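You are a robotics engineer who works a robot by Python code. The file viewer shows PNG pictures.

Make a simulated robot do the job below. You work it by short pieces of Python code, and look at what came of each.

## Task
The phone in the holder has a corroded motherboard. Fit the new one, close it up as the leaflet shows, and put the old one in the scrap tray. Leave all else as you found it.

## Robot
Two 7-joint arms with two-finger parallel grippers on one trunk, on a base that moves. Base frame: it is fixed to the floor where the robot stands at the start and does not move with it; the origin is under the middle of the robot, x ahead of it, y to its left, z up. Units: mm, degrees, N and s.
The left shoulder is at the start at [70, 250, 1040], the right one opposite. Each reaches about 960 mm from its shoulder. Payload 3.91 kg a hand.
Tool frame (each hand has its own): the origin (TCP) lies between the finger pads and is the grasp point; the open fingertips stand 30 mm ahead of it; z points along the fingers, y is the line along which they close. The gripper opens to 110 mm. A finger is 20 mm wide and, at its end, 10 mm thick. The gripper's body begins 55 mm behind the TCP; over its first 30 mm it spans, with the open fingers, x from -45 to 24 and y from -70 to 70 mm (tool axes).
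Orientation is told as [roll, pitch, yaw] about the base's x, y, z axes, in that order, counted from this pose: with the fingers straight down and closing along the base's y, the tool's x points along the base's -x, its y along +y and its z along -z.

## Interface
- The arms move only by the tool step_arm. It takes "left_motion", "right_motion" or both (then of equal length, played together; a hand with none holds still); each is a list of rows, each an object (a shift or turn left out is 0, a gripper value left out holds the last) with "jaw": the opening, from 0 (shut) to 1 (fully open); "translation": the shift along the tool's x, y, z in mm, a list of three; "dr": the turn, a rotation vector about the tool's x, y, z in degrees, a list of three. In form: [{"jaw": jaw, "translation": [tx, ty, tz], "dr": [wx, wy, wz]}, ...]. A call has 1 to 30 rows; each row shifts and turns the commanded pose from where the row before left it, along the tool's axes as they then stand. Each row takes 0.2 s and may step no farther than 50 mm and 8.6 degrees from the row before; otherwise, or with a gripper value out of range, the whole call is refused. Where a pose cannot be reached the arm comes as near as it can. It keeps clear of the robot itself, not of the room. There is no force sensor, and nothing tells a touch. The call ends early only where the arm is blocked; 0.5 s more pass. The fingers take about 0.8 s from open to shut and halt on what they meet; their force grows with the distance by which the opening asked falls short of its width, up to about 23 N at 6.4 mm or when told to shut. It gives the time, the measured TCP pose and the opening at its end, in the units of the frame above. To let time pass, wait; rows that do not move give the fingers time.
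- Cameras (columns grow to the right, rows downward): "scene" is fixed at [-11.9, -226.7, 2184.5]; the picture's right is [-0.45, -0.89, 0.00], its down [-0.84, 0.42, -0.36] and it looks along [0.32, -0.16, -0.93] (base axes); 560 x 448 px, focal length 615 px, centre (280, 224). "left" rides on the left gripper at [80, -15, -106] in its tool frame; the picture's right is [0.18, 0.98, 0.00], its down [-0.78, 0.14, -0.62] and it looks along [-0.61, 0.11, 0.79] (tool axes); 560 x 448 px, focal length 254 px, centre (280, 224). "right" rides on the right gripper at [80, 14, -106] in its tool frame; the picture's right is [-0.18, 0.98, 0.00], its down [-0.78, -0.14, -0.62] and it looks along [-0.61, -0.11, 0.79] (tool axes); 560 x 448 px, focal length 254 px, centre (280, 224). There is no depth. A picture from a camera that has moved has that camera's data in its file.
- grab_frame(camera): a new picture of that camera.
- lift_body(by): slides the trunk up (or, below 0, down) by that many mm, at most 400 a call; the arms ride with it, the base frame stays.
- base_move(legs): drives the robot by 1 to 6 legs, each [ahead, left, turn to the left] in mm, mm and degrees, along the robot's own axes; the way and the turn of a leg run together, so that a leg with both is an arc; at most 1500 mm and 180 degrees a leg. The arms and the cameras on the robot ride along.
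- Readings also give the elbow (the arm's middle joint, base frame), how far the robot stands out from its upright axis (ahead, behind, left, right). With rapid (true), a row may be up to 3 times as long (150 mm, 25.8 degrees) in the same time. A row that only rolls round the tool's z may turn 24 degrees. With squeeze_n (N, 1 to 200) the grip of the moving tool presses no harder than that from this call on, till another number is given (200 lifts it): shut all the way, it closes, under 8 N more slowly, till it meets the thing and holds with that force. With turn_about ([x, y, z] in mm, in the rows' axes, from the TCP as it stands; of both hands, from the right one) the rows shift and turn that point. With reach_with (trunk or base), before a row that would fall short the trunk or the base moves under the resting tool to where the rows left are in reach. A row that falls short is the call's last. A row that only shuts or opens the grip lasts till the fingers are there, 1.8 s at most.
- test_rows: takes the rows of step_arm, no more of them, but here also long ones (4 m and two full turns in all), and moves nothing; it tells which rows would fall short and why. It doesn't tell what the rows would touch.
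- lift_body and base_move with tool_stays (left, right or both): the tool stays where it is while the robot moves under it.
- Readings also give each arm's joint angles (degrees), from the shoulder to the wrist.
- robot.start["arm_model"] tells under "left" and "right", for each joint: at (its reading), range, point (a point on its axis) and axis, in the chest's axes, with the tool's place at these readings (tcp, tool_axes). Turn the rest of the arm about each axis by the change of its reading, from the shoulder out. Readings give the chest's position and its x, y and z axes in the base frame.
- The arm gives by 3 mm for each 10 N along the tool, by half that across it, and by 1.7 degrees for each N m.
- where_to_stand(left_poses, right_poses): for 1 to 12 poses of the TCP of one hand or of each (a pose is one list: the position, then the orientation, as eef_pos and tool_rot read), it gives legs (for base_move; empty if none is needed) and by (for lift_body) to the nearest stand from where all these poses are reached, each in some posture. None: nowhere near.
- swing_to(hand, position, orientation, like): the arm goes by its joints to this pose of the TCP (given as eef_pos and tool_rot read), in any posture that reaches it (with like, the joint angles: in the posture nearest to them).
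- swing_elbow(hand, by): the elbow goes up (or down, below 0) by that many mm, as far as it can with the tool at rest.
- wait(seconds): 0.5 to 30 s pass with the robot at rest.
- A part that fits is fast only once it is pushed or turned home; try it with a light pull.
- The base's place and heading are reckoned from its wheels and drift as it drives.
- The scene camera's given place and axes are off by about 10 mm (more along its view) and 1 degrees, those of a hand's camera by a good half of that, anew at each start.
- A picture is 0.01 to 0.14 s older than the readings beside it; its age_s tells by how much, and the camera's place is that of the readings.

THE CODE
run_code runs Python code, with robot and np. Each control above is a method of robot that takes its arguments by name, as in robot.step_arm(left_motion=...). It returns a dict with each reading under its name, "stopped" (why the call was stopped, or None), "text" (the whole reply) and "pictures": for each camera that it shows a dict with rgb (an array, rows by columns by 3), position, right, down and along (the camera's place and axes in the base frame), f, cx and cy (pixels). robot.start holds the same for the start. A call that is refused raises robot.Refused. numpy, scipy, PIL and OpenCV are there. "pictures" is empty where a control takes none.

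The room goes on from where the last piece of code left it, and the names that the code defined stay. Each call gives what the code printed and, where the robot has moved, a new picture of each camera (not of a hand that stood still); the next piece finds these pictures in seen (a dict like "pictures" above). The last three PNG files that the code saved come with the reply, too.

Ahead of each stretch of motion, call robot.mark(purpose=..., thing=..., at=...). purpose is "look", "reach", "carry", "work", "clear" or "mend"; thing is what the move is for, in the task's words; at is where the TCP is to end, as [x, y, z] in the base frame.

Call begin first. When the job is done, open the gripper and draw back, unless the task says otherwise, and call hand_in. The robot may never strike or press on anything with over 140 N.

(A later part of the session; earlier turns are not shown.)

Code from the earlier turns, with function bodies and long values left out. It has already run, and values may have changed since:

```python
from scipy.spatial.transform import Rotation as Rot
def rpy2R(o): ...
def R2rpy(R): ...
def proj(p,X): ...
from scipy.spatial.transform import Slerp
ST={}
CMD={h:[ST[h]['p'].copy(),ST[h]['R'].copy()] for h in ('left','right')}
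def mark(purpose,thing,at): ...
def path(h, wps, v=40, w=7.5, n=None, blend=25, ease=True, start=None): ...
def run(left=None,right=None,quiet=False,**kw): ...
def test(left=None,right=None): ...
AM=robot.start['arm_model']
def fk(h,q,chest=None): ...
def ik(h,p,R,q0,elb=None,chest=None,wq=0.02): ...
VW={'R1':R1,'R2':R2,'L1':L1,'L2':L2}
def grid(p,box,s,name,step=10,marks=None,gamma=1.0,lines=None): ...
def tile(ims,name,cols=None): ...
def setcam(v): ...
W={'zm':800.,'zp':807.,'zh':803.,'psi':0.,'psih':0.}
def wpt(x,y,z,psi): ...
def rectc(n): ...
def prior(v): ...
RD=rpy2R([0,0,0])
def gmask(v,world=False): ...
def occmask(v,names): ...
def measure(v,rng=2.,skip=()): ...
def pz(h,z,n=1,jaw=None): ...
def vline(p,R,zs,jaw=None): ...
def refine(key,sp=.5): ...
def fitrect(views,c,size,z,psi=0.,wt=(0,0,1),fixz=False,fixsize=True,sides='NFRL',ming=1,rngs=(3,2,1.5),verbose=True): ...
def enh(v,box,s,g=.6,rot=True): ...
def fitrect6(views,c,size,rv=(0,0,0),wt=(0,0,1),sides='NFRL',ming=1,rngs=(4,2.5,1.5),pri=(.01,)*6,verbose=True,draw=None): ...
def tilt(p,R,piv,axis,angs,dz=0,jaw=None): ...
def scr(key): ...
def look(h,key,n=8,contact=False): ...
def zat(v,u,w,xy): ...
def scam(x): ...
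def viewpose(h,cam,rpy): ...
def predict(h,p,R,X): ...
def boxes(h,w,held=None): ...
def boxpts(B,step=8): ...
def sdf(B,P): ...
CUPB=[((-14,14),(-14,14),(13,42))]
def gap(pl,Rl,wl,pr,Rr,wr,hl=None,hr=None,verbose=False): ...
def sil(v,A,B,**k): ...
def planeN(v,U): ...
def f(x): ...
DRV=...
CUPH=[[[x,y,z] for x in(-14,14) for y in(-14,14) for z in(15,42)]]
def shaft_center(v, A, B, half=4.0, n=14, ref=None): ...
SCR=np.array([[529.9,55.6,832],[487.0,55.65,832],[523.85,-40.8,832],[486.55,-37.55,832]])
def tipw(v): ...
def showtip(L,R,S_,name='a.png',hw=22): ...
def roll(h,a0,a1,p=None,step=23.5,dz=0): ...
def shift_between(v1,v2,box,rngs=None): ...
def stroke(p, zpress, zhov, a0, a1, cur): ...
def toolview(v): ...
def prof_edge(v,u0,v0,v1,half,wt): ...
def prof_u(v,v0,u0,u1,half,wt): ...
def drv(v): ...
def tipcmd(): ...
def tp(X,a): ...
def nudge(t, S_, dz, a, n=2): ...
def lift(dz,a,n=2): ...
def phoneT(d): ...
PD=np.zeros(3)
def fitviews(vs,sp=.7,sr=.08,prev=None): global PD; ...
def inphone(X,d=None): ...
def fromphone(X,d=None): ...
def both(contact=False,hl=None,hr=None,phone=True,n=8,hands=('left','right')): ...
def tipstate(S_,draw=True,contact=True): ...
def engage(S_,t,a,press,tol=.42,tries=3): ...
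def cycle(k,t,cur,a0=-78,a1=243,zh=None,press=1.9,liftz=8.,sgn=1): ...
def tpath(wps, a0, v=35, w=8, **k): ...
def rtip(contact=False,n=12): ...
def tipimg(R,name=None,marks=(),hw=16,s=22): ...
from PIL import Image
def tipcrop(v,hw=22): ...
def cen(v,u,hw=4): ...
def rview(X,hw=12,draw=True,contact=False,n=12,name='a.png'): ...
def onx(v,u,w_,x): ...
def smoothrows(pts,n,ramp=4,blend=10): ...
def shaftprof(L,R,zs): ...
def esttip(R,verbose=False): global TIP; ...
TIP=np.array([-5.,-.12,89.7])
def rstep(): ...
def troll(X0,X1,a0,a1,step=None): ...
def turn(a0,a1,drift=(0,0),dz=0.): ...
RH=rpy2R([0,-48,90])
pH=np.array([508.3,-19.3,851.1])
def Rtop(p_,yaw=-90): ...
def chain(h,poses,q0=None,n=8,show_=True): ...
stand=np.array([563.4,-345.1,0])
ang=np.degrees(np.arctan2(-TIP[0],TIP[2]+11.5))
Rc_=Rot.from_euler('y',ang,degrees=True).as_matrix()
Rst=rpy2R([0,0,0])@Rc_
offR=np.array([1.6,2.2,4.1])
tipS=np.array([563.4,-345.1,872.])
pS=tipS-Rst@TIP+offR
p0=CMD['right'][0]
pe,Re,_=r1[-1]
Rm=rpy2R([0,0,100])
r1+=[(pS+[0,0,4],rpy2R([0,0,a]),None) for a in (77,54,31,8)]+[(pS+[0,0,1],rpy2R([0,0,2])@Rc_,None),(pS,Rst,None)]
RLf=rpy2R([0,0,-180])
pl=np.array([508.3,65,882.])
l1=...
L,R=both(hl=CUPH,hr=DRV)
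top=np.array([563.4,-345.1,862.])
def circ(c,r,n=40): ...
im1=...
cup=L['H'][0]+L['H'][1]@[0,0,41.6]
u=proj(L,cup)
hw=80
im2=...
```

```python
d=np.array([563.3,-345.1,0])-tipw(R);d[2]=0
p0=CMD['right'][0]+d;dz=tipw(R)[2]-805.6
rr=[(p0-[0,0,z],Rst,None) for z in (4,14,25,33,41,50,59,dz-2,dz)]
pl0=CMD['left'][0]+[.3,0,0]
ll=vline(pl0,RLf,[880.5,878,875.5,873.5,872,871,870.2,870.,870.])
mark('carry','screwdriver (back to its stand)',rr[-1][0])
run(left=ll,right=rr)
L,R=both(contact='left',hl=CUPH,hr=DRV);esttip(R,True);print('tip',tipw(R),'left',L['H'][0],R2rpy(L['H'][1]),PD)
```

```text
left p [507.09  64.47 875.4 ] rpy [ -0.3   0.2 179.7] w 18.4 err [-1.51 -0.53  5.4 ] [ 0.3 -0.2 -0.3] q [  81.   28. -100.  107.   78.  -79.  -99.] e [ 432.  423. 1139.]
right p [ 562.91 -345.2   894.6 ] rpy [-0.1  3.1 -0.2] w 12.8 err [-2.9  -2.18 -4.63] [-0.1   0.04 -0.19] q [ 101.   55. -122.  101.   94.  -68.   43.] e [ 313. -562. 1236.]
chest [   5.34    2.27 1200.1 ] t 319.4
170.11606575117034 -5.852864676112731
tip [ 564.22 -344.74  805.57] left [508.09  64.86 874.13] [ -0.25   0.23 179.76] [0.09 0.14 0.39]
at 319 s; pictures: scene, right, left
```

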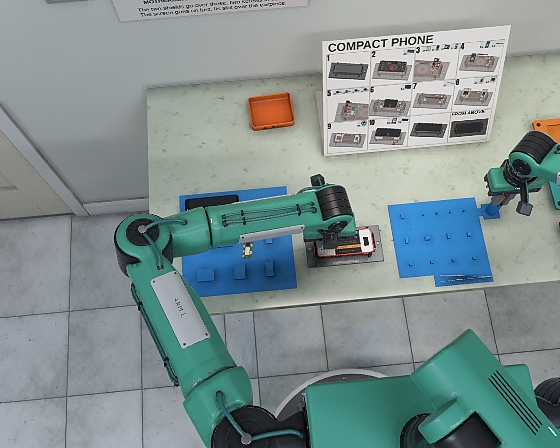

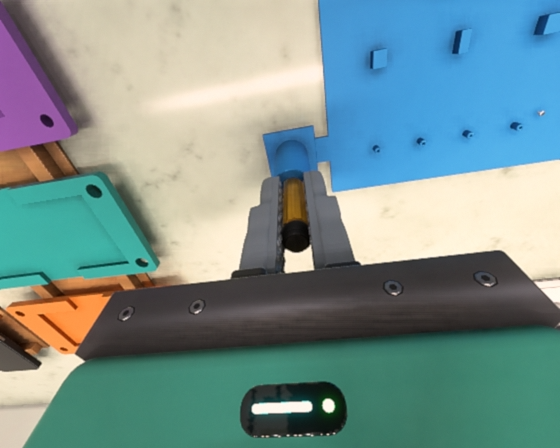

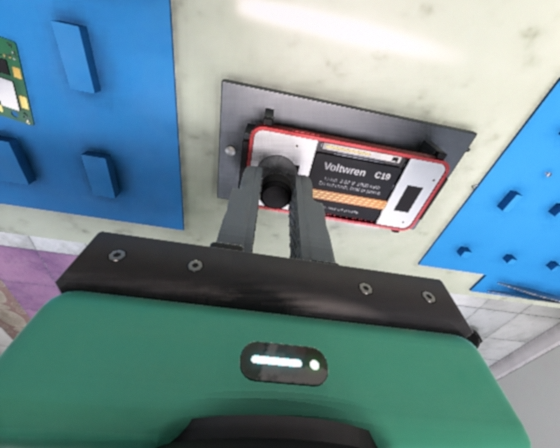

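```python
p0=CMD['right'][0]
rr=[(p0,Rst,34),(p0,Rst,None),(p0+[0,0,12],Rst,None),(p0+[0,0,36],Rst,None),(p0+[0,0,58],RD,None),(p0+[-4,10,66],RD,None)]
ll=vline(pl0,RLf,[871.5,873,874.5,876,877.5,878.5])
mark('clear','screwdriver',rr[-1][0])
run(left=ll,right=rr)
L,R=both(hl=CUPH,phone=False);print('left',L['H'][0],R2rpy(L['H'][1]))
def outline(c,sx,sy,z,r=7,psi=0):
    pts=[]
    for (a,b,a0) in ((1,1,0),(-1,1,90),(-1,-1,180),(1,-1,270)):
        for t_ in np.radians(np.linspace(a0,a0+90,6)): pts.append([a*(sx/2-r)+r*np.cos(t_),b*(sy/2-r)+r*np.sin(t_),0])
    pts.append(pts[0]);return np.array(pts)@Rot.from_euler('z',psi,degrees=True).as_matrix().T+[c[0],c[1],z]
PHO=outline((508.3,19.7),59.7,133,833.5,r=9)
grid(L,(230,100,460,240),6.5,'a.png',10,lines=[proj(L,PHO)])
```

```text
left p [508.19  65.22 878.2 ] rpy [ -0.4   0.1 179.7] w 18.4 err [-0.41  0.22 -0.3 ] [ 0.4 -0.1 -0.3] q [  81.   28. -100.  107.   78.  -80.  -99.] e [ 432.  422. 1144.]
right p [ 559.76 -333.98  962.4 ] rpy [-0.1 -0.1 -0.1] w 33.9 err [-2.05 -0.96 -2.83] [-0.1 -0.1 -0.1] q [ 107.   58. -119.  106.   94.  -73.   46.] e [ 294. -575. 1260.]
chest [   7.05    3.68 1203.  ] t 321.1
left [508.58  65.74 878.81] [ -0.34   0.07 179.78]
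at 321 s; pictures: scene, right, left, a.png
```

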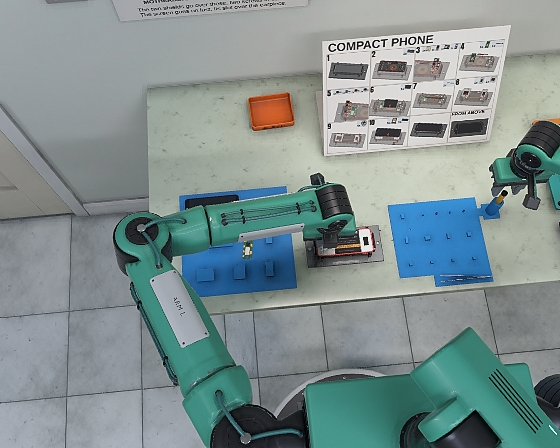

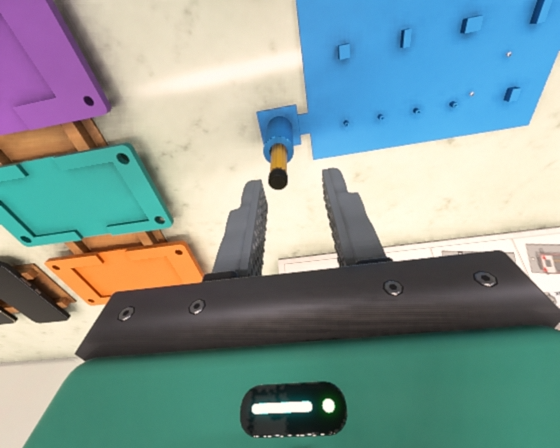

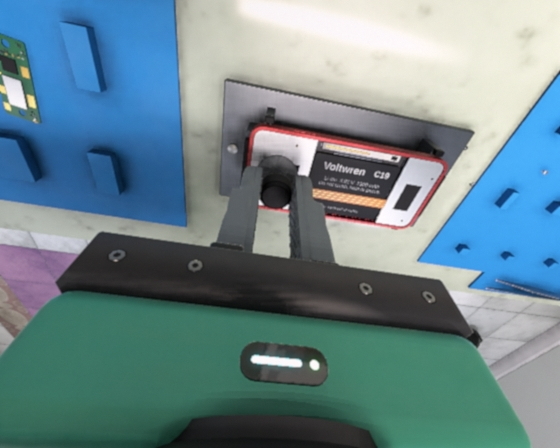

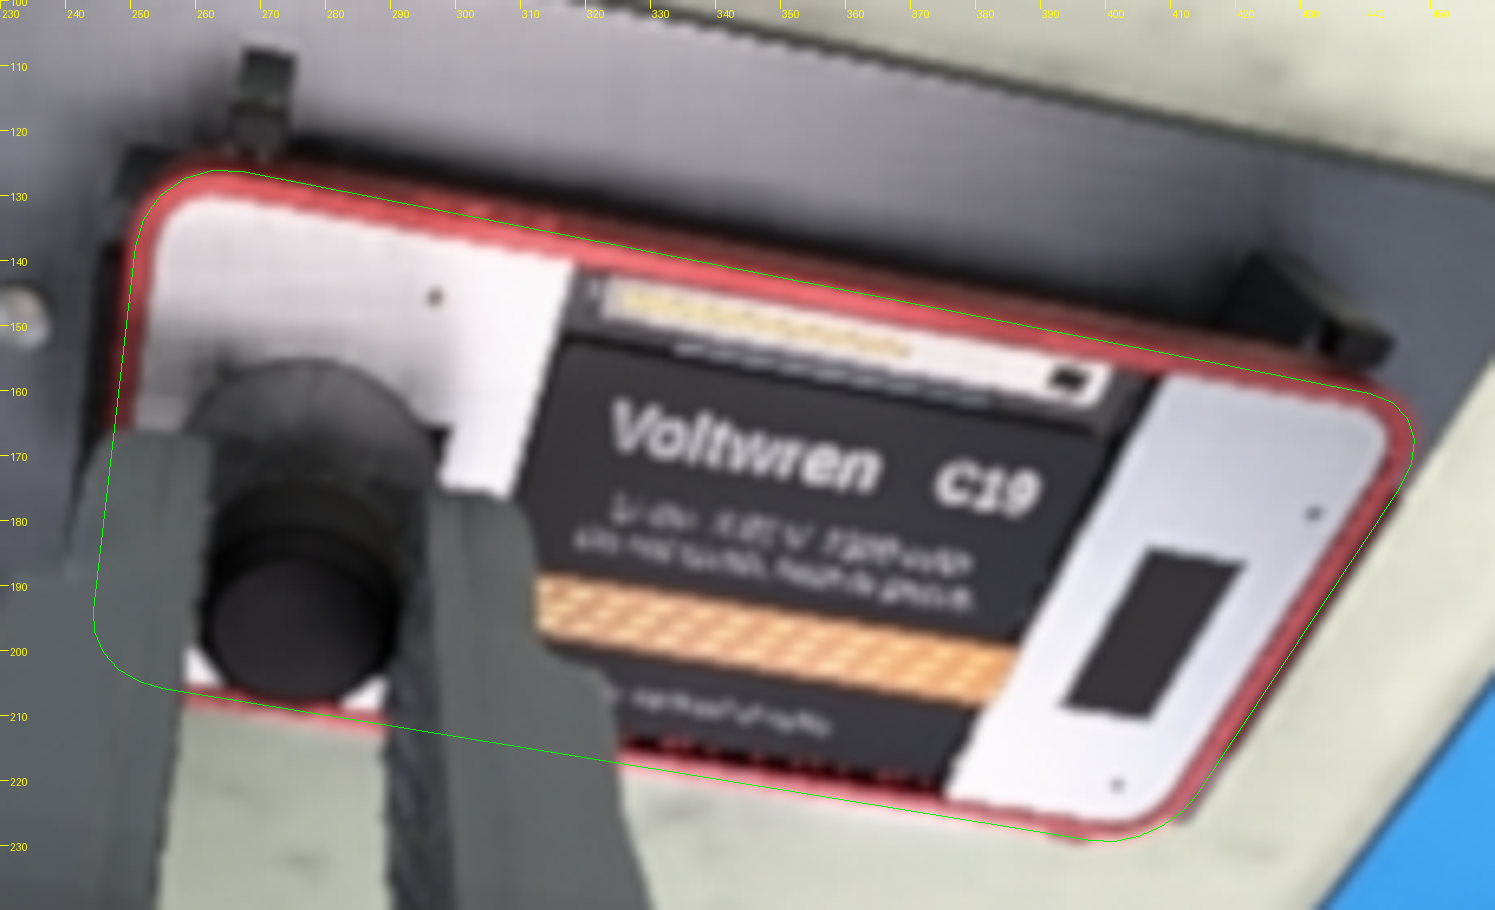

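```python
ks=[k_ for k_ in VW if k_.startswith('L')][-3:];print(ks)
ims=[]
for k_ in ks:
    v=VW[k_];ims.append(grid(v,(240,100,330,175),5.9,None,10,lines=[proj(v,PHO)],marks=[proj(v,SCR[0]+[0,0,.3])]))
ims2=[]
for k_ in ks:
    v=VW[k_];ims2.append(grid(v,(375,145,465,235),5.9,None,10,lines=[proj(v,PHO)],marks=[proj(v,SCR[2]+[0,0,1]),proj(v,SCR[3]+[0,0,1])]))
im=Image.new('RGB',(1593,975))
for j in range(3): im.paste(ims[j],(531*j,0));im.paste(ims2[j],(531*j,443))
im.save('a.png')
```

```text
['L155', 'L156', 'L157']
at 321 s; pictures: a.png
```

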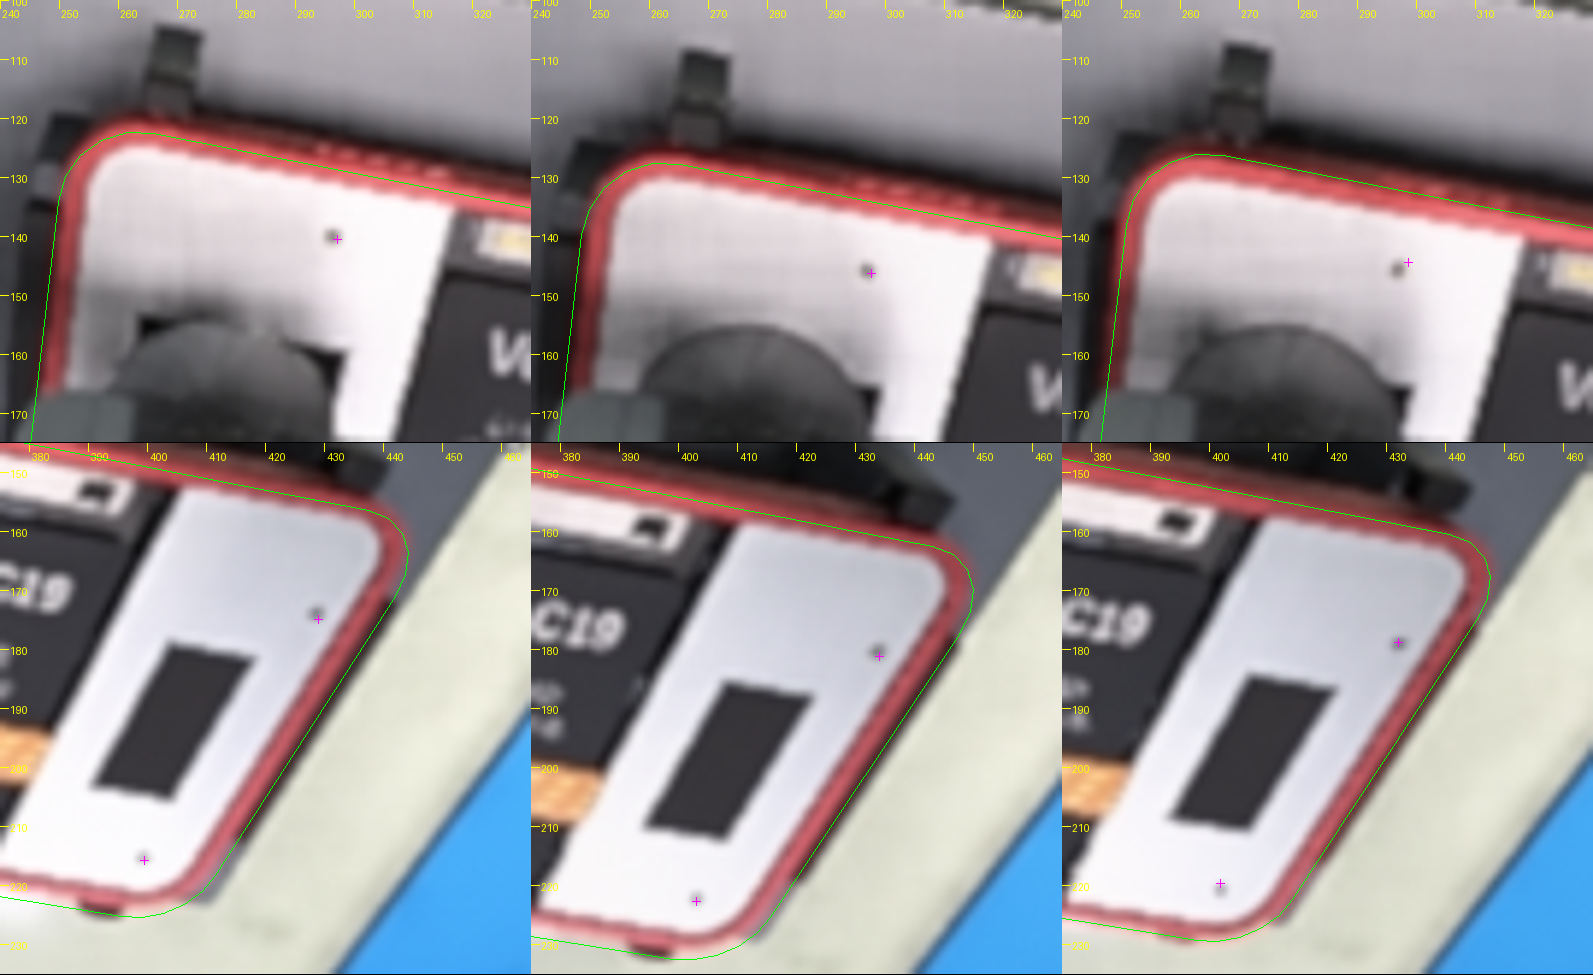

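```python
offR=np.array([1.5,1.8,3.4])
pHc=pH+offR
mark('reach','phone (hold its frame)',pH)
rr=path('right',[(np.array([530,-190,945.]),rpy2R([0,-24,50]),72),(pHc+[0,-30,40],rpy2R([0,-46,86])),(pHc+[0,-6,12],RH)],v=32,w=8.2,blend=20)
ll=vline(pl0,RLf,[877.5,876,874.8,873.8,873.4])
print(len(rr),min(gap(ll[-1][0],RLf,19,b[0],b[1],72,CUPB,[]) for b in rr),gap(ll[-1][0],RLf,19,pH,RH,72,CUPB,[]))
test(right=rr)
run(left=ll,right=rr)
L,R=both(contact='left',hl=CUPH);print(L['H'][0],R['H'][0],R2rpy(R['H'][1]),PD)
```

```text
14 27.27514030987259 24.117447437820914
every row is in reach
left p [508.42  65.2  874.5 ] rpy [ -0.1   0.1 179.8] w 18.4 err [-0.18  0.2   1.1 ] [ 0.1 -0.1 -0.2] q [ 81.  28. -99. 107.  78. -80. -99.] e [ 434.  421. 1135.]
right p [507.45 -24.24 863.9 ] rpy [ -0.1 -47.8  90.1] w 71.7 err [-2.35 -0.74 -2.6 ] [-0.2  -0.07  0.03] q [  79.   40. -108.  108.  103.  -26.  -40.] e [ 385. -488. 1132.]
chest [   6.38    2.35 1197.5 ] t 324.4
[508.47  65.17 874.25] [508.2  -24.09 862.39] [ -0.04 -47.9   89.97] [0.27 0.3  0.28]
at 324 s; pictures: scene, right, left
```

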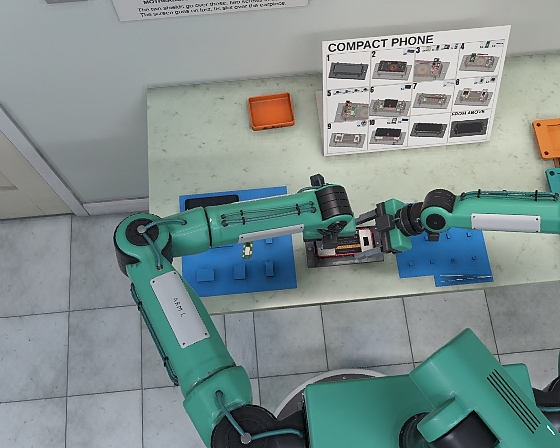

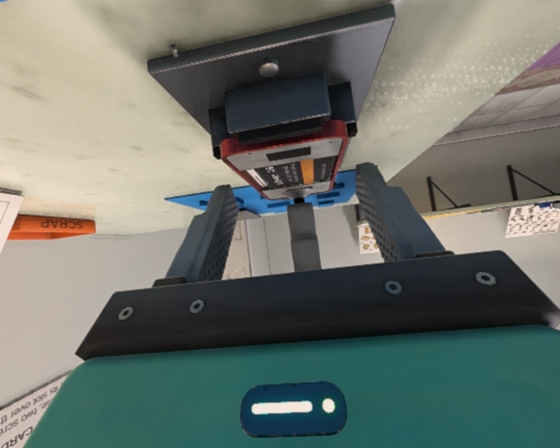

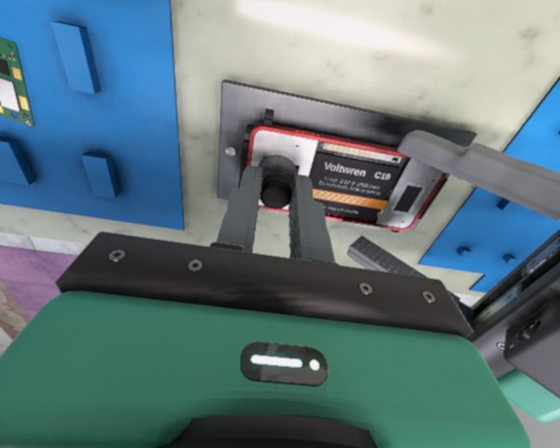

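```python
offR=CMD['right'][0]-R['H'][0];print(offR)
pHc=pH+[.15,0,0]+offR
rr=[(pHc+[0,-2,5],RH,None),(pHc,RH,None),(pHc,RH,0)]
run(right=rr);print(ST['right']['w'])
mark('work','left shield (pull it off)',pl0*[1,1,0]+[0,0,881])
zl=[874,875,876,877,878,879,880]
run(left=vline(pl0,RLf,zl),right=[(pHc-[0,0,z],RH,None) for z in (1.5,2.5,3.5,4.2,4.8,5.2,5.5)])
L,R=both(contact='both',hl=CUPH,phone=False);print(L['H'][0],R['H'][0])
tile([grid(L,(235,105,345,215),7.27,None,10,lines=[proj(L,PHO)],marks=[proj(L,SCR[0]+[0,0,.3])]),grid(R,(245,140,365,260),6.66,None,10)],'a.png')
```

```text
[1.6  0.59 4.11]
right p [509.16 -20.05 851.5 ] rpy [ -0.1 -47.9  90.2] w 58.7 err [-0.89 -1.34 -3.71] [-0.1  -0.07  0.13] q [  78.   39. -108.  107.  103.  -25.  -40.] e [ 388. -478. 1120.]
chest [   6.32    2.23 1197.5 ] t 325.9
58.7
left p [507.37  64.58 880.6 ] rpy [ -0.3   0.2 179.7] w 18.4 err [-1.23 -0.42  0.6 ] [ 0.3 -0.2 -0.3] q [ 81.  28. -99. 108.  78. -80. -99.] e [ 431.  422. 1141.]
right p [509.19 -20.14 851.3 ] rpy [ -0.2 -48.3  90.3] w 58.7 err [-0.86 -1.43  1.59] [ 0.3  -0.13  0.15] q [  77.   39. -108.  106.  103.  -25.  -41.] e [ 384. -483. 1117.]
chest [   5.61    3.24 1198.  ] t 327.5
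[508.14  65.05 880.37] [508.67 -19.59 850.55]
at 328 s; pictures: scene, right, left, a.png
```

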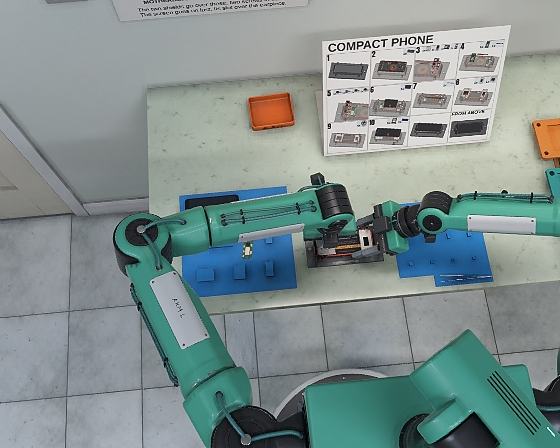

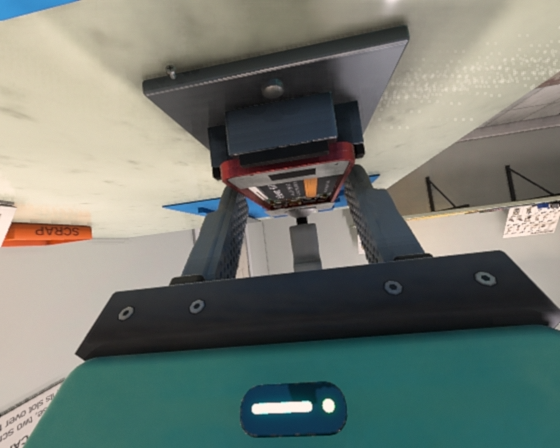

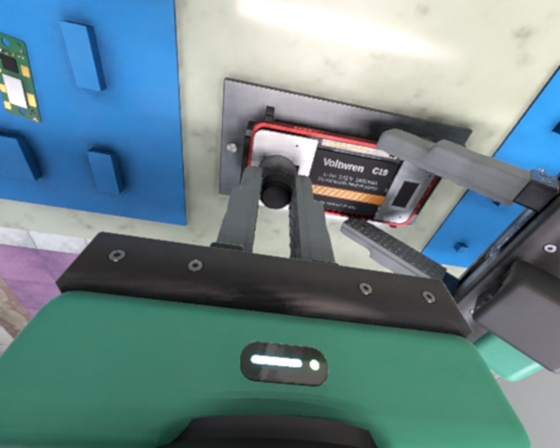

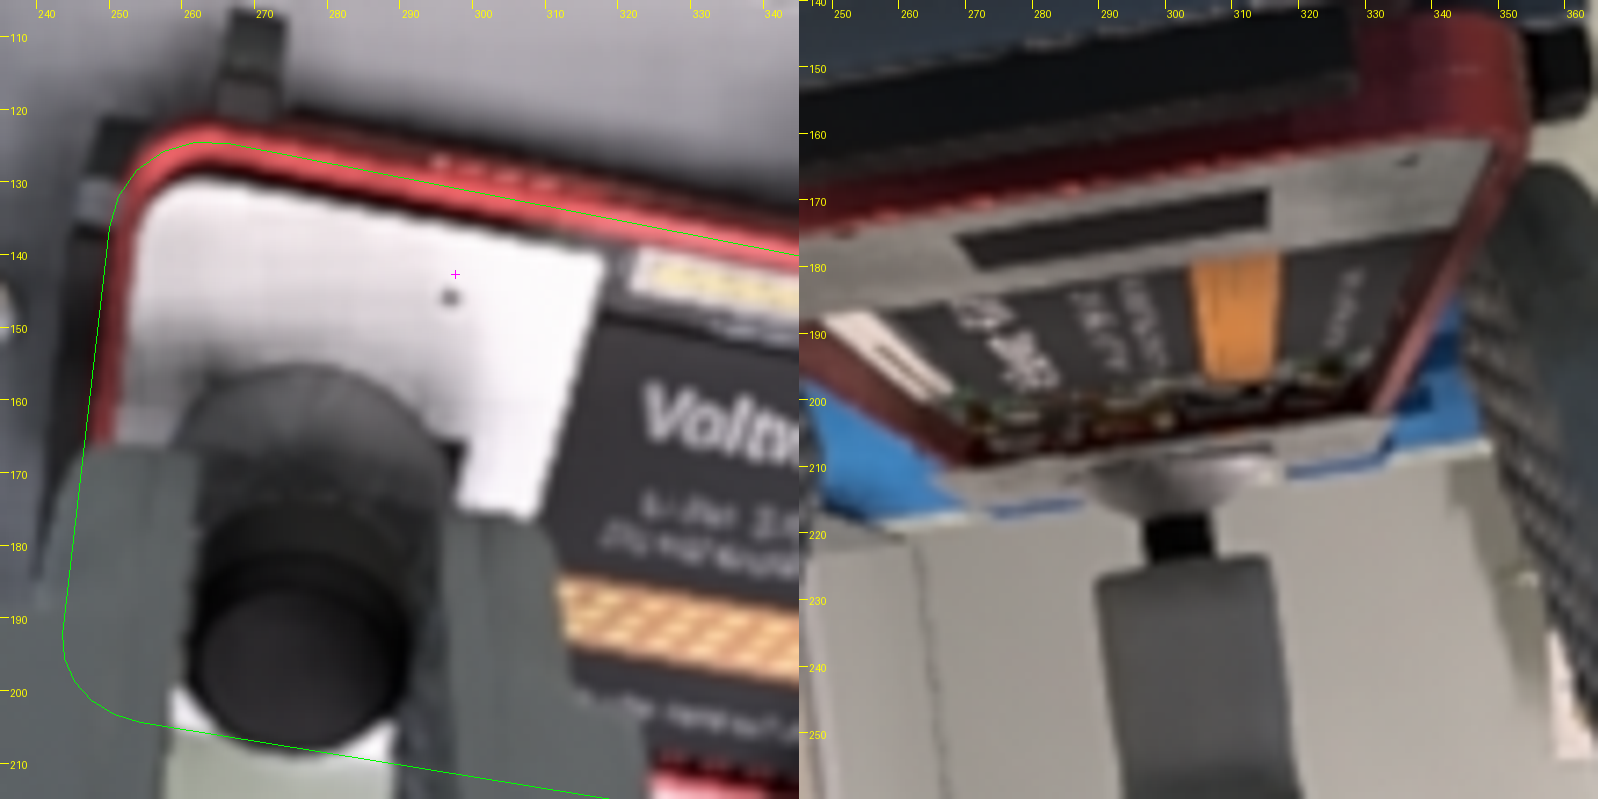

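```python
c1=rectc('Psh1');print(c1)
plS=np.array([468.3,270.9,853.8])
for p_,yw in ((-48,0),(-55,0),(-65,0),(-55,20),(-65,20)):
    Rr=rpy2R([0,p_,yw]);dirx=np.array([np.cos(np.radians(yw)),np.sin(np.radians(yw)),0])
    tipc=np.array([468.6,269.4,813.])-13*dirx;pr=tipc-Rr[:,2]*30
    B=boxpts(boxes('right',50,[]))@Rr.T+pr
    print(p_,yw,'gap',round(gap(plS,rpy2R([0,0,-180+yw]),19,pr,Rr,41,CUPB,[]),1),'low',B[B[:,0]>380][:,2].min().round(1))
    chain('right',[(pr+[-20,-120,70],rpy2R([0,p_,yw+40])),(pr,Rr)])
    rows=path('right',[(pH+[0,-20,60],RH),(pr+[-20,-120,70],rpy2R([0,p_,yw+40])),(pr,Rr)],v=40)
    test(right=rows)
```

```text
[468.47 269.33 810.67]
-48 0 gap -0.2 low 805.6
[413. 149. 903.] [  0. -48.  40.] q [ 47.  10. -84. 120.  10. -83.  59.] err 0.0 elbow [ 366. -293.  932.] wrist [ 305.   59. 1030.]
[433. 269. 833.] [  0. -48.   0.] q [  38.  -19.  -86.   82.  -11. -100.   84.] err 0.0 elbow [302. -97. 906.] wrist [292. 269. 960.]
right hand would fall short: row 15 (row 15: the arm would meet the robot's body; short by 13.0 mm and 4.0 degrees; the last pose is in reach with the trunk moved by -100.0 mm; with reach_with the robot looks for a place from which the rows are in reach)
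-55 0 gap 0.4 low 804.8
[411. 149. 900.] [  0. -55.  40.] q [ 39.  11. -81. 121.  -1. -78.  54.] err 0.0 elbow [ 323. -301.  892.] wrist [ 292.   49. 1009.]
[431. 269. 830.] [  0. -55.   0.] q [ 30. -19. -83.  81. -28. -96.  79.] err 0.0 elbow [258. -96. 877.] wrist [275. 269. 939.]
right hand would fall short: row 14 (row 14: the arm would meet the robot's body; short by 9.0 mm and 2.0 degrees; the last pose is in reach with the trunk moved by -150.0 mm; with reach_with the robot looks for a place from which the rows are in reach)
-65 0 gap 0.9 low 803.9
[408. 149. 896.] [ -0. -65.  40.] q [ 25.  11. -75. 121. -16. -66.  46.] err 0.0 elbow [ 246. -306.  843.] wrist [276.  39. 976.]
[428. 269. 826.] [  0. -65.   0.] q [ 17. -20. -76.  79. -51. -86.  74.] err 0.0 elbow [183. -89. 847.] wrist [256. 269. 906.]
right hand would fall short: row 14 (row 14: the arm would meet the robot's body; short by 25.0 mm and 7.0 degrees; no clear posture reaches the last pose from here; it does with the base 71.0 mm ahead and 71.0 to the left; it does with the tool turned by [8.0, 8.0, 10.0] degrees about the base axes; with reach_with the robot looks for a place from which the rows are in reach)
-55 20 gap 0.7 low 804.8
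[413. 137. 900.] [  0. -55.  60.] q [ 47.  20. -83. 122.  17. -58.  41.] err 0.0 elbow [ 353. -362.  939.] wrist [ 335.    2. 1009.]
[433. 257. 830.] [  0. -55.  20.] q [ 32.  -9. -83.  93. -19. -83.  68.] err 0.0 elbow [ 282. -160.  868.] wrist [287. 203. 939.]
every row is in reach
-65 20 gap 1.2 low 803.9
[411. 136. 896.] [ -0. -65.  60.] q [ 33.  21. -75. 122.   8. -49.  34.] err 0.0 elbow [ 286. -370.  884.] wrist [325. -13. 976.]
[431. 256. 826.] [ -0. -65.  20.] q [ 15. -10. -73.  92. -42. -69.  60.] err 0.0 elbow [ 181. -154.  824.] wrist [269. 197. 906.]
every row is in reach
at 328 s; pictures: scene
```

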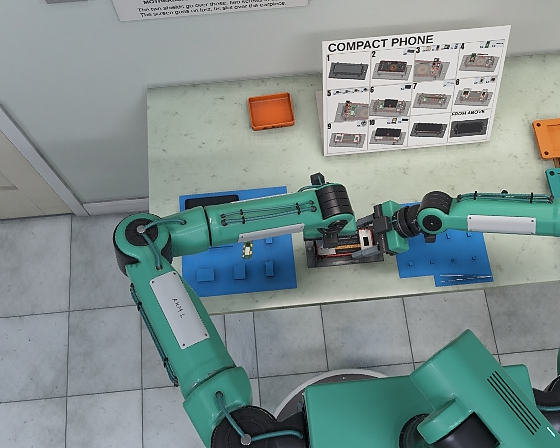

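```python
def Rz(a): return Rot.from_euler('z',a,degrees=True).as_matrix()
def clear_scene(h,rows,w,held=[]):
    # lowest clearance of the hand's boxes over phone+holder and over the bench
    out=[]
    for p_,R_,*_ in rows:
        B=boxpts(boxes(h,w,held))@R_.T+p_
        m=(B[:,0]>471)&(B[:,0]<545)&(B[:,1]>-57)&(B[:,1]<96)
        b=B[:,0]>380
        out.append((round(B[m][:,2].min()-833.5) if m.any() else 99,round(B[b][:,2].min()-801.5)))
    return out
YW=78
RLs=rpy2R([0,0,-180+YW]);cS=np.array([468.5,269.3,811.1])
plS=cS-Rz(YW)@[.3,-1.5,0]+[0,0,42.7]
RRs=rpy2R([0,-48,YW]);dirx=Rz(YW)@[1,0,0]
prS=cS*[1,1,0]+[0,0,812.4]-15.5*dirx-RRs[:,2]*30
offL=np.array([.4,0,0.]);offR=np.array([1.4,1.0,3.9])
ll=path('left',[(pl0*[1,1,0]+[0,4,896],RLf),(plS+[6,-30,36],rpy2R([0,0,-180+YW-12])),(plS+offL+[0,0,3],RLs)],v=26,w=8.2,blend=15)
rr=[(pHc,RH,None),(pHc,RH,72)]+path('right',[(pHc+[0,-6,30],RH),(np.array([470,90,900.]),rpy2R([0,-48,84]),52),(prS+offR+[-4,-22,32],RRs),(prS+offR-8*dirx+[0,0,9],RRs)],v=32,w=8,blend=15,start=(pHc,RH))
print(len(ll),len(rr));n=len(rr);lf=ll+[ll[-1]]*(n-len(ll))
print([round(gap(a[0],a[1],19,b[0],b[1],60,CUPB,[])) for a,b in zip(lf,rr)])
print(clear_scene('right',rr,60));print(gap(plS,RLs,19,prS,RRs,40,CUPB,[]),clear_scene('right',[(prS,RRs)],50))
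test(left=ll);test(right=rr)
```

```text
12 13
[33, 46, 58, 63, 52, 43, 37, 33, 34, 32, 25, 15, 10]
[(-6, 26), (-6, 26), (9, 41), (26, 58), (30, 62), (33, 65), (37, 69), (56, 67), (73, 59), (66, 52), (70, 44), (70, 29), (57, 16)]
1.951330163508402 [(49, 3)]
every row is in reach
right hand would fall short: row 9, 10, 11, 12, 13 (row 9: the arm would meet the other arm; short by 31.0 mm and 1.0 degrees; the last pose is in reach with the trunk moved by -50.0 mm; with reach_with the robot looks for a place from which the rows are in reach)
at 328 s; pictures: scene
```

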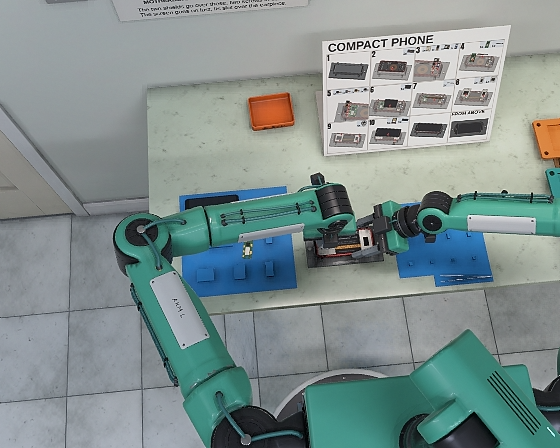

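```python
mark('carry','left shield',plS)
rr2=[(pHc-[0,0,3],RH,None),(pHc,RH,None),(pHc,RH,72),(pHc,RH,None)]+rr[2:]
run(left=ll,right=rr2)
L,R=both(hl=CUPH,phone=False);print(L['H'][0],R2rpy(L['H'][1]),R['H'][0],R2rpy(R['H'][1]))
def shout(H,dz=42.7):
    c=H[0]+H[1]@[0,0,dz];yw=R2rpy(H[1])[2]+180.24
    return outline(c+Rz(yw)@[.3,-1.5,0],54.6,39.5,c[2],r=1,psi=yw)
def pedl(n):
    return np.array([wpt(np.array(W[n+a]),np.array(W[n+b]),W['zp'],W['psi']) for a,b in (('.x0','.y0'),('.x1','.y0'),('.x1','.y1'),('.x0','.y1'),('.x0','.y0'))])
tile([grid(L,(215,110,345,240),6.15,None,10,lines=[proj(L,shout(L['H'])),proj(L,pedl('Psh1'))]),grid(R,(225,110,375,260),5.33,None,10,lines=[proj(R,shout(L['H'])),proj(R,pedl('Psh1'))])],'a.png')
```

```text
left p [467.14 269.11 857.8 ] rpy [   0.1   -0.1 -102.3] w 18.4 err [-0.23 -0.21  1.  ] [-0.12 -0.08 -0.3 ] q [ 75.  58. -96. 120.  73. -77. -38.] e [ 292.  585. 1135.]
right p [458.56 223.57 839.8 ] rpy [  0. -48.  78.] w 52.4 err [-1.82 -1.94 -5.57] [-0.  0. -0.] q [  67.    8. -100.   98.   44.  -36.   29.] e [ 438. -281. 1034.]
chest [   5.72    4.35 1197.  ] t 331.6
[467.81 270.13 857.7 ] [   0.09   -0.1  -102.33] [459.4  223.71 841.67] [ -0.05 -48.02  78.12]
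at 332 s; pictures: scene, right, left, a.png
```

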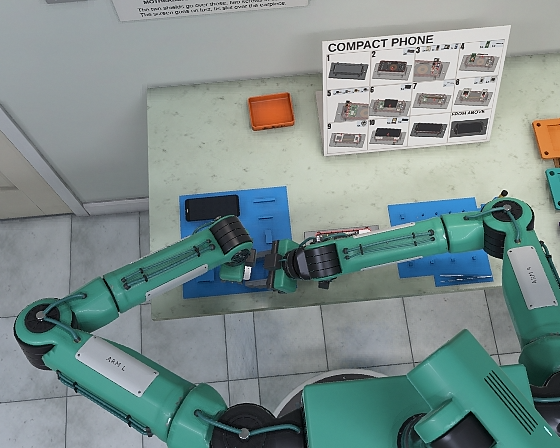

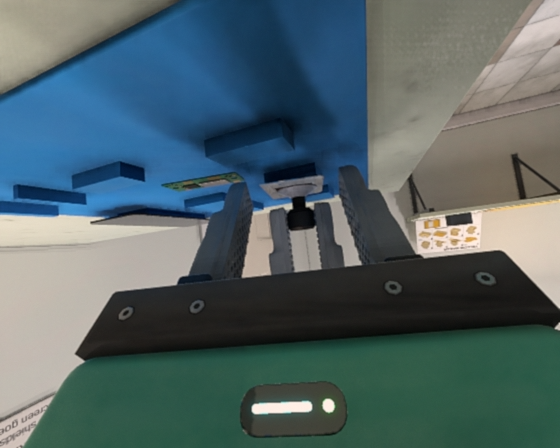

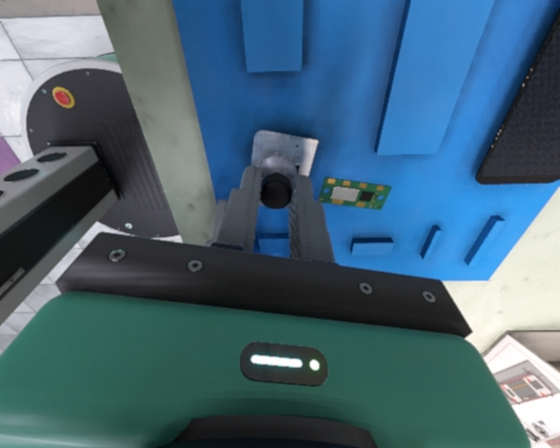

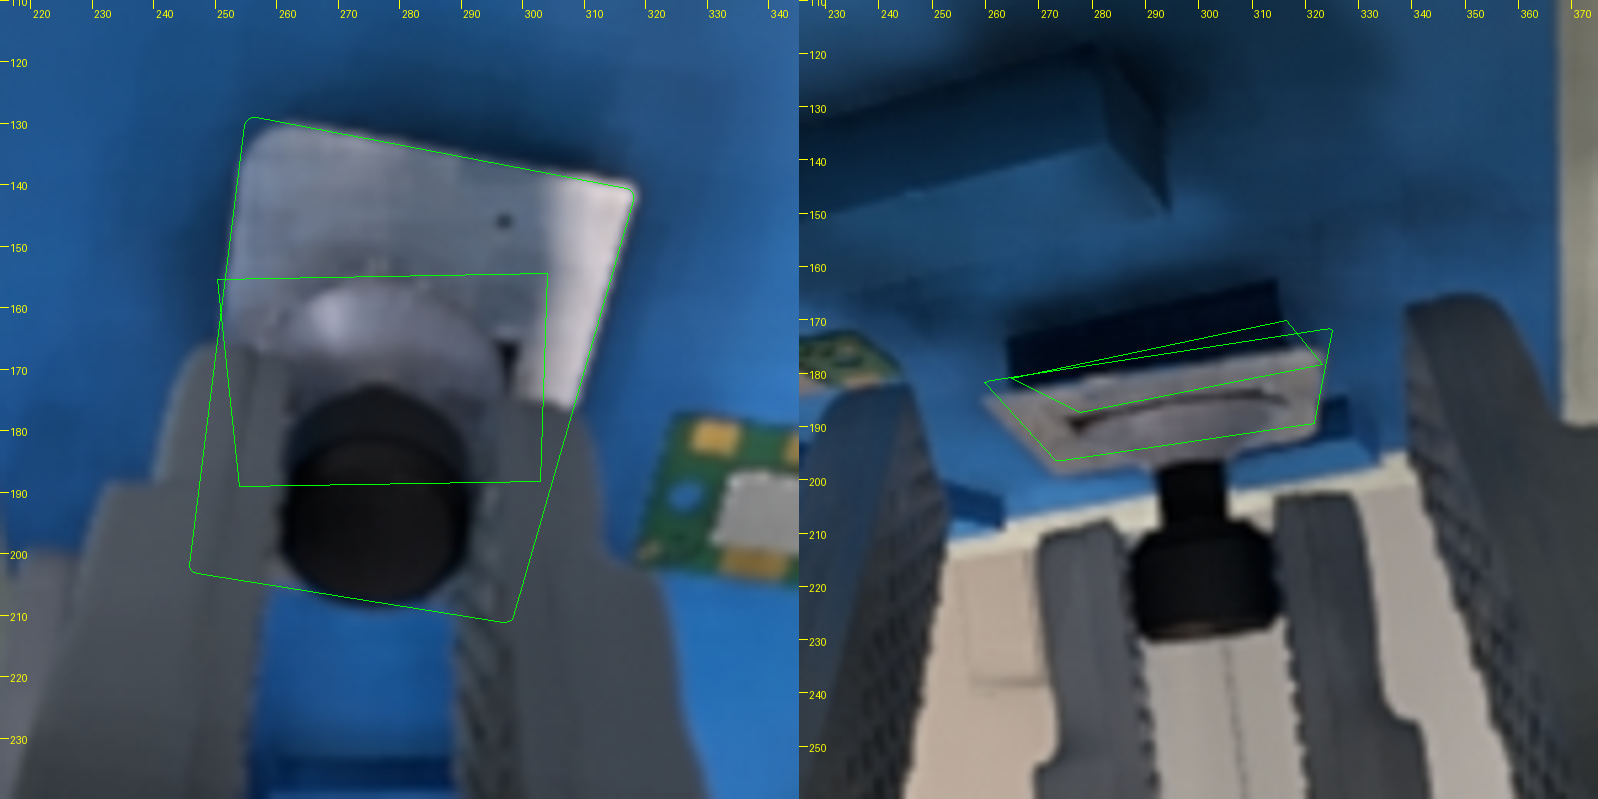

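```python
print([(o[0],o[1]) for o in R['obs']],R['dH'],R['H0'][0],R['Hc'][0],R['tp'],R['cp'])
def boxl(n):
    T_=pedl(n);B_=T_.copy();B_[:,2]=W['zm'];return [T_,B_]+[np.array([a,b]) for a,b in zip(T_[:4],B_[:4])]
grid(R,(60,100,380,240),5,'a.png',10,gamma=.7,lines=[proj(R,l_) for n_ in ('Psh1','Psh2','Pmb','Pbat') for l_ in boxl(n_)])
```

```text
[('matL', 'N'), ('matL', 'L'), ('Pbat', 'L'), ('Psh1', 'L'), ('Phou', 'R')] [ 0.32 -0.05 -0.52 -0.01 -0.03  0.06] [459.07 223.76 842.19] [457.84 221.63 840.33] [458.56 223.57 839.8 ] [460.38 225.51 845.37]
at 332 s; pictures: a.png
```

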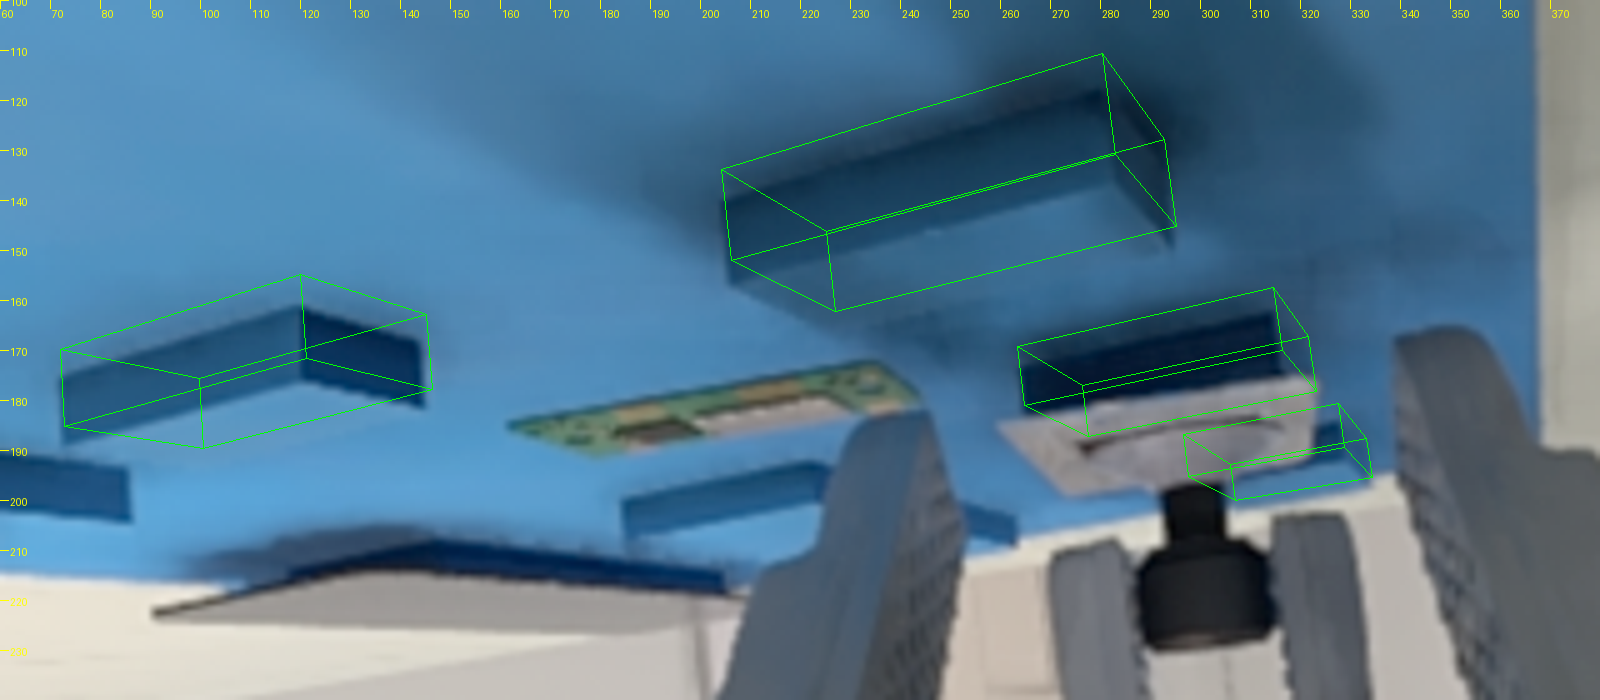

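```python
def refit(vs,usecmd=False,rngs=(3,2,1.5)):
    for v in vs:
        if not usecmd: v['cp']=(v['Hc'][0]+v['tp'])/2
        prior(v);v['H']=v['H0'];v['dH']=np.zeros(6);setcam(v)
    for rg_ in rngs:
        for v in vs: measure(v,rg_)
        fitviews(vs)
refit([R]);print([(o[0],o[1]) for o in R['obs']],R['dH'],R['H'][0])
grid(R,(60,100,380,240),5,'a.png',10,gamma=.7,lines=[proj(R,l_) for n_ in ('Psh1','Psh2','Pmb','Pbat') for l_ in boxl(n_)]+[proj(R,shout(L['H']))])
```

```text
[('matL', 'N'), ('matL', 'F'), ('matL', 'L'), ('Pbat', 'R'), ('Psh1', 'R'), ('Psh2', 'N'), ('Psh2', 'R'), ('Psh2', 'L'), ('Pscr', 'R'), ('Phou', 'N'), ('Pmb', 'N'), ('Pmb', 'R'), ('Paer', 'N'), ('Paer', 'F'), ('Prib', 'N')] [ 0.92  1.48 -0.71 -0.07  0.02  0.07] [459.12 224.08 839.36]
at 332 s; pictures: a.png
```

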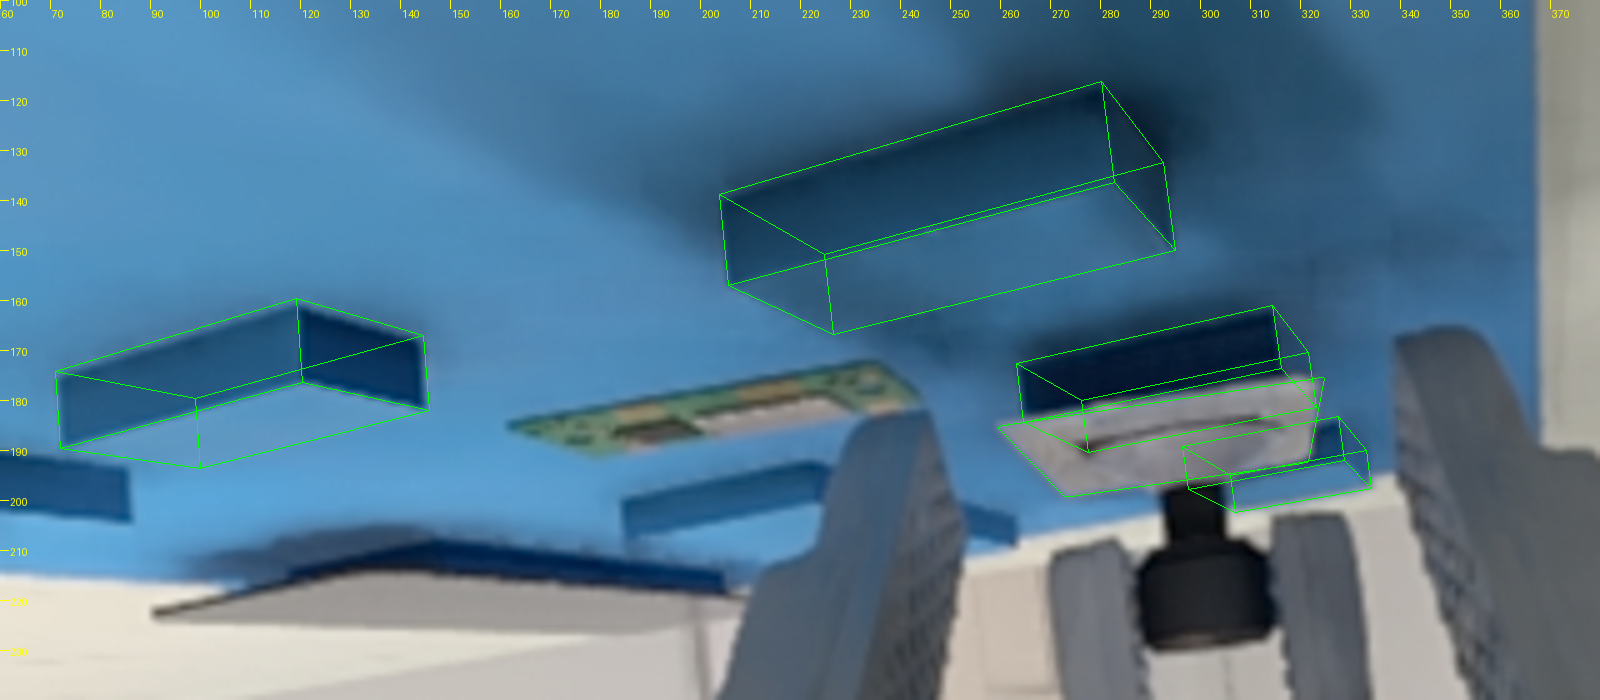

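```python
def sync(*vs):
    for v in vs: CMD[v['cam']][0]=v['H'][0].copy()
sync(L,R)
plS=np.r_[(cS-Rz(YW)@[.3,-1.5,0])[:2],853.5]
pL0=CMD['left'][0];pR0=CMD['right'][0]
ll=[(pL0+(plS-pL0)*s_,RLs,None) for s_ in (.5,.85,1.)]
rr=[(pR0+(prS-pR0)*s_,RRs,None) for s_ in (.3,.7,1.)]+[(prS,RRs,0)]
run(left=ll,right=rr)
L,R=both(contact='both',hl=CUPH,phone=False);print(L['H'][0],R['H'][0],prS)
tile([grid(L,(215,110,345,240),6.15,None,10,lines=[proj(L,shout(L['H']))]),grid(R,(225,130,375,280),5.33,None,10,lines=[proj(R,shout(L['H']))])],'a.png')
```

```text
left p [467.33 269.72 855.1 ] rpy [   0.1   -0.1 -102.4] w 18.4 err [0.36 0.4  1.6 ] [-0.12 -0.08 -0.4 ] q [ 76.  58. -98. 120.  73. -77. -38.] e [ 291.  584. 1137.]
right p [461.22 233.06 832.4 ] rpy [ -0.  -47.9  78. ] w 38.3 err [ 0.58  0.73 -0.07] [-0.1   0.02  0.  ] q [  66.    6. -100.   96.   44.  -35.   28.] e [ 435. -271. 1032.]
chest [   5.55    4.5  1196.5 ] t 333.4
[467.58 268.72 854.35] [461.55 232.61 832.83] [460.64 232.33 832.47]
at 333 s; pictures: scene, right, left, a.png
```

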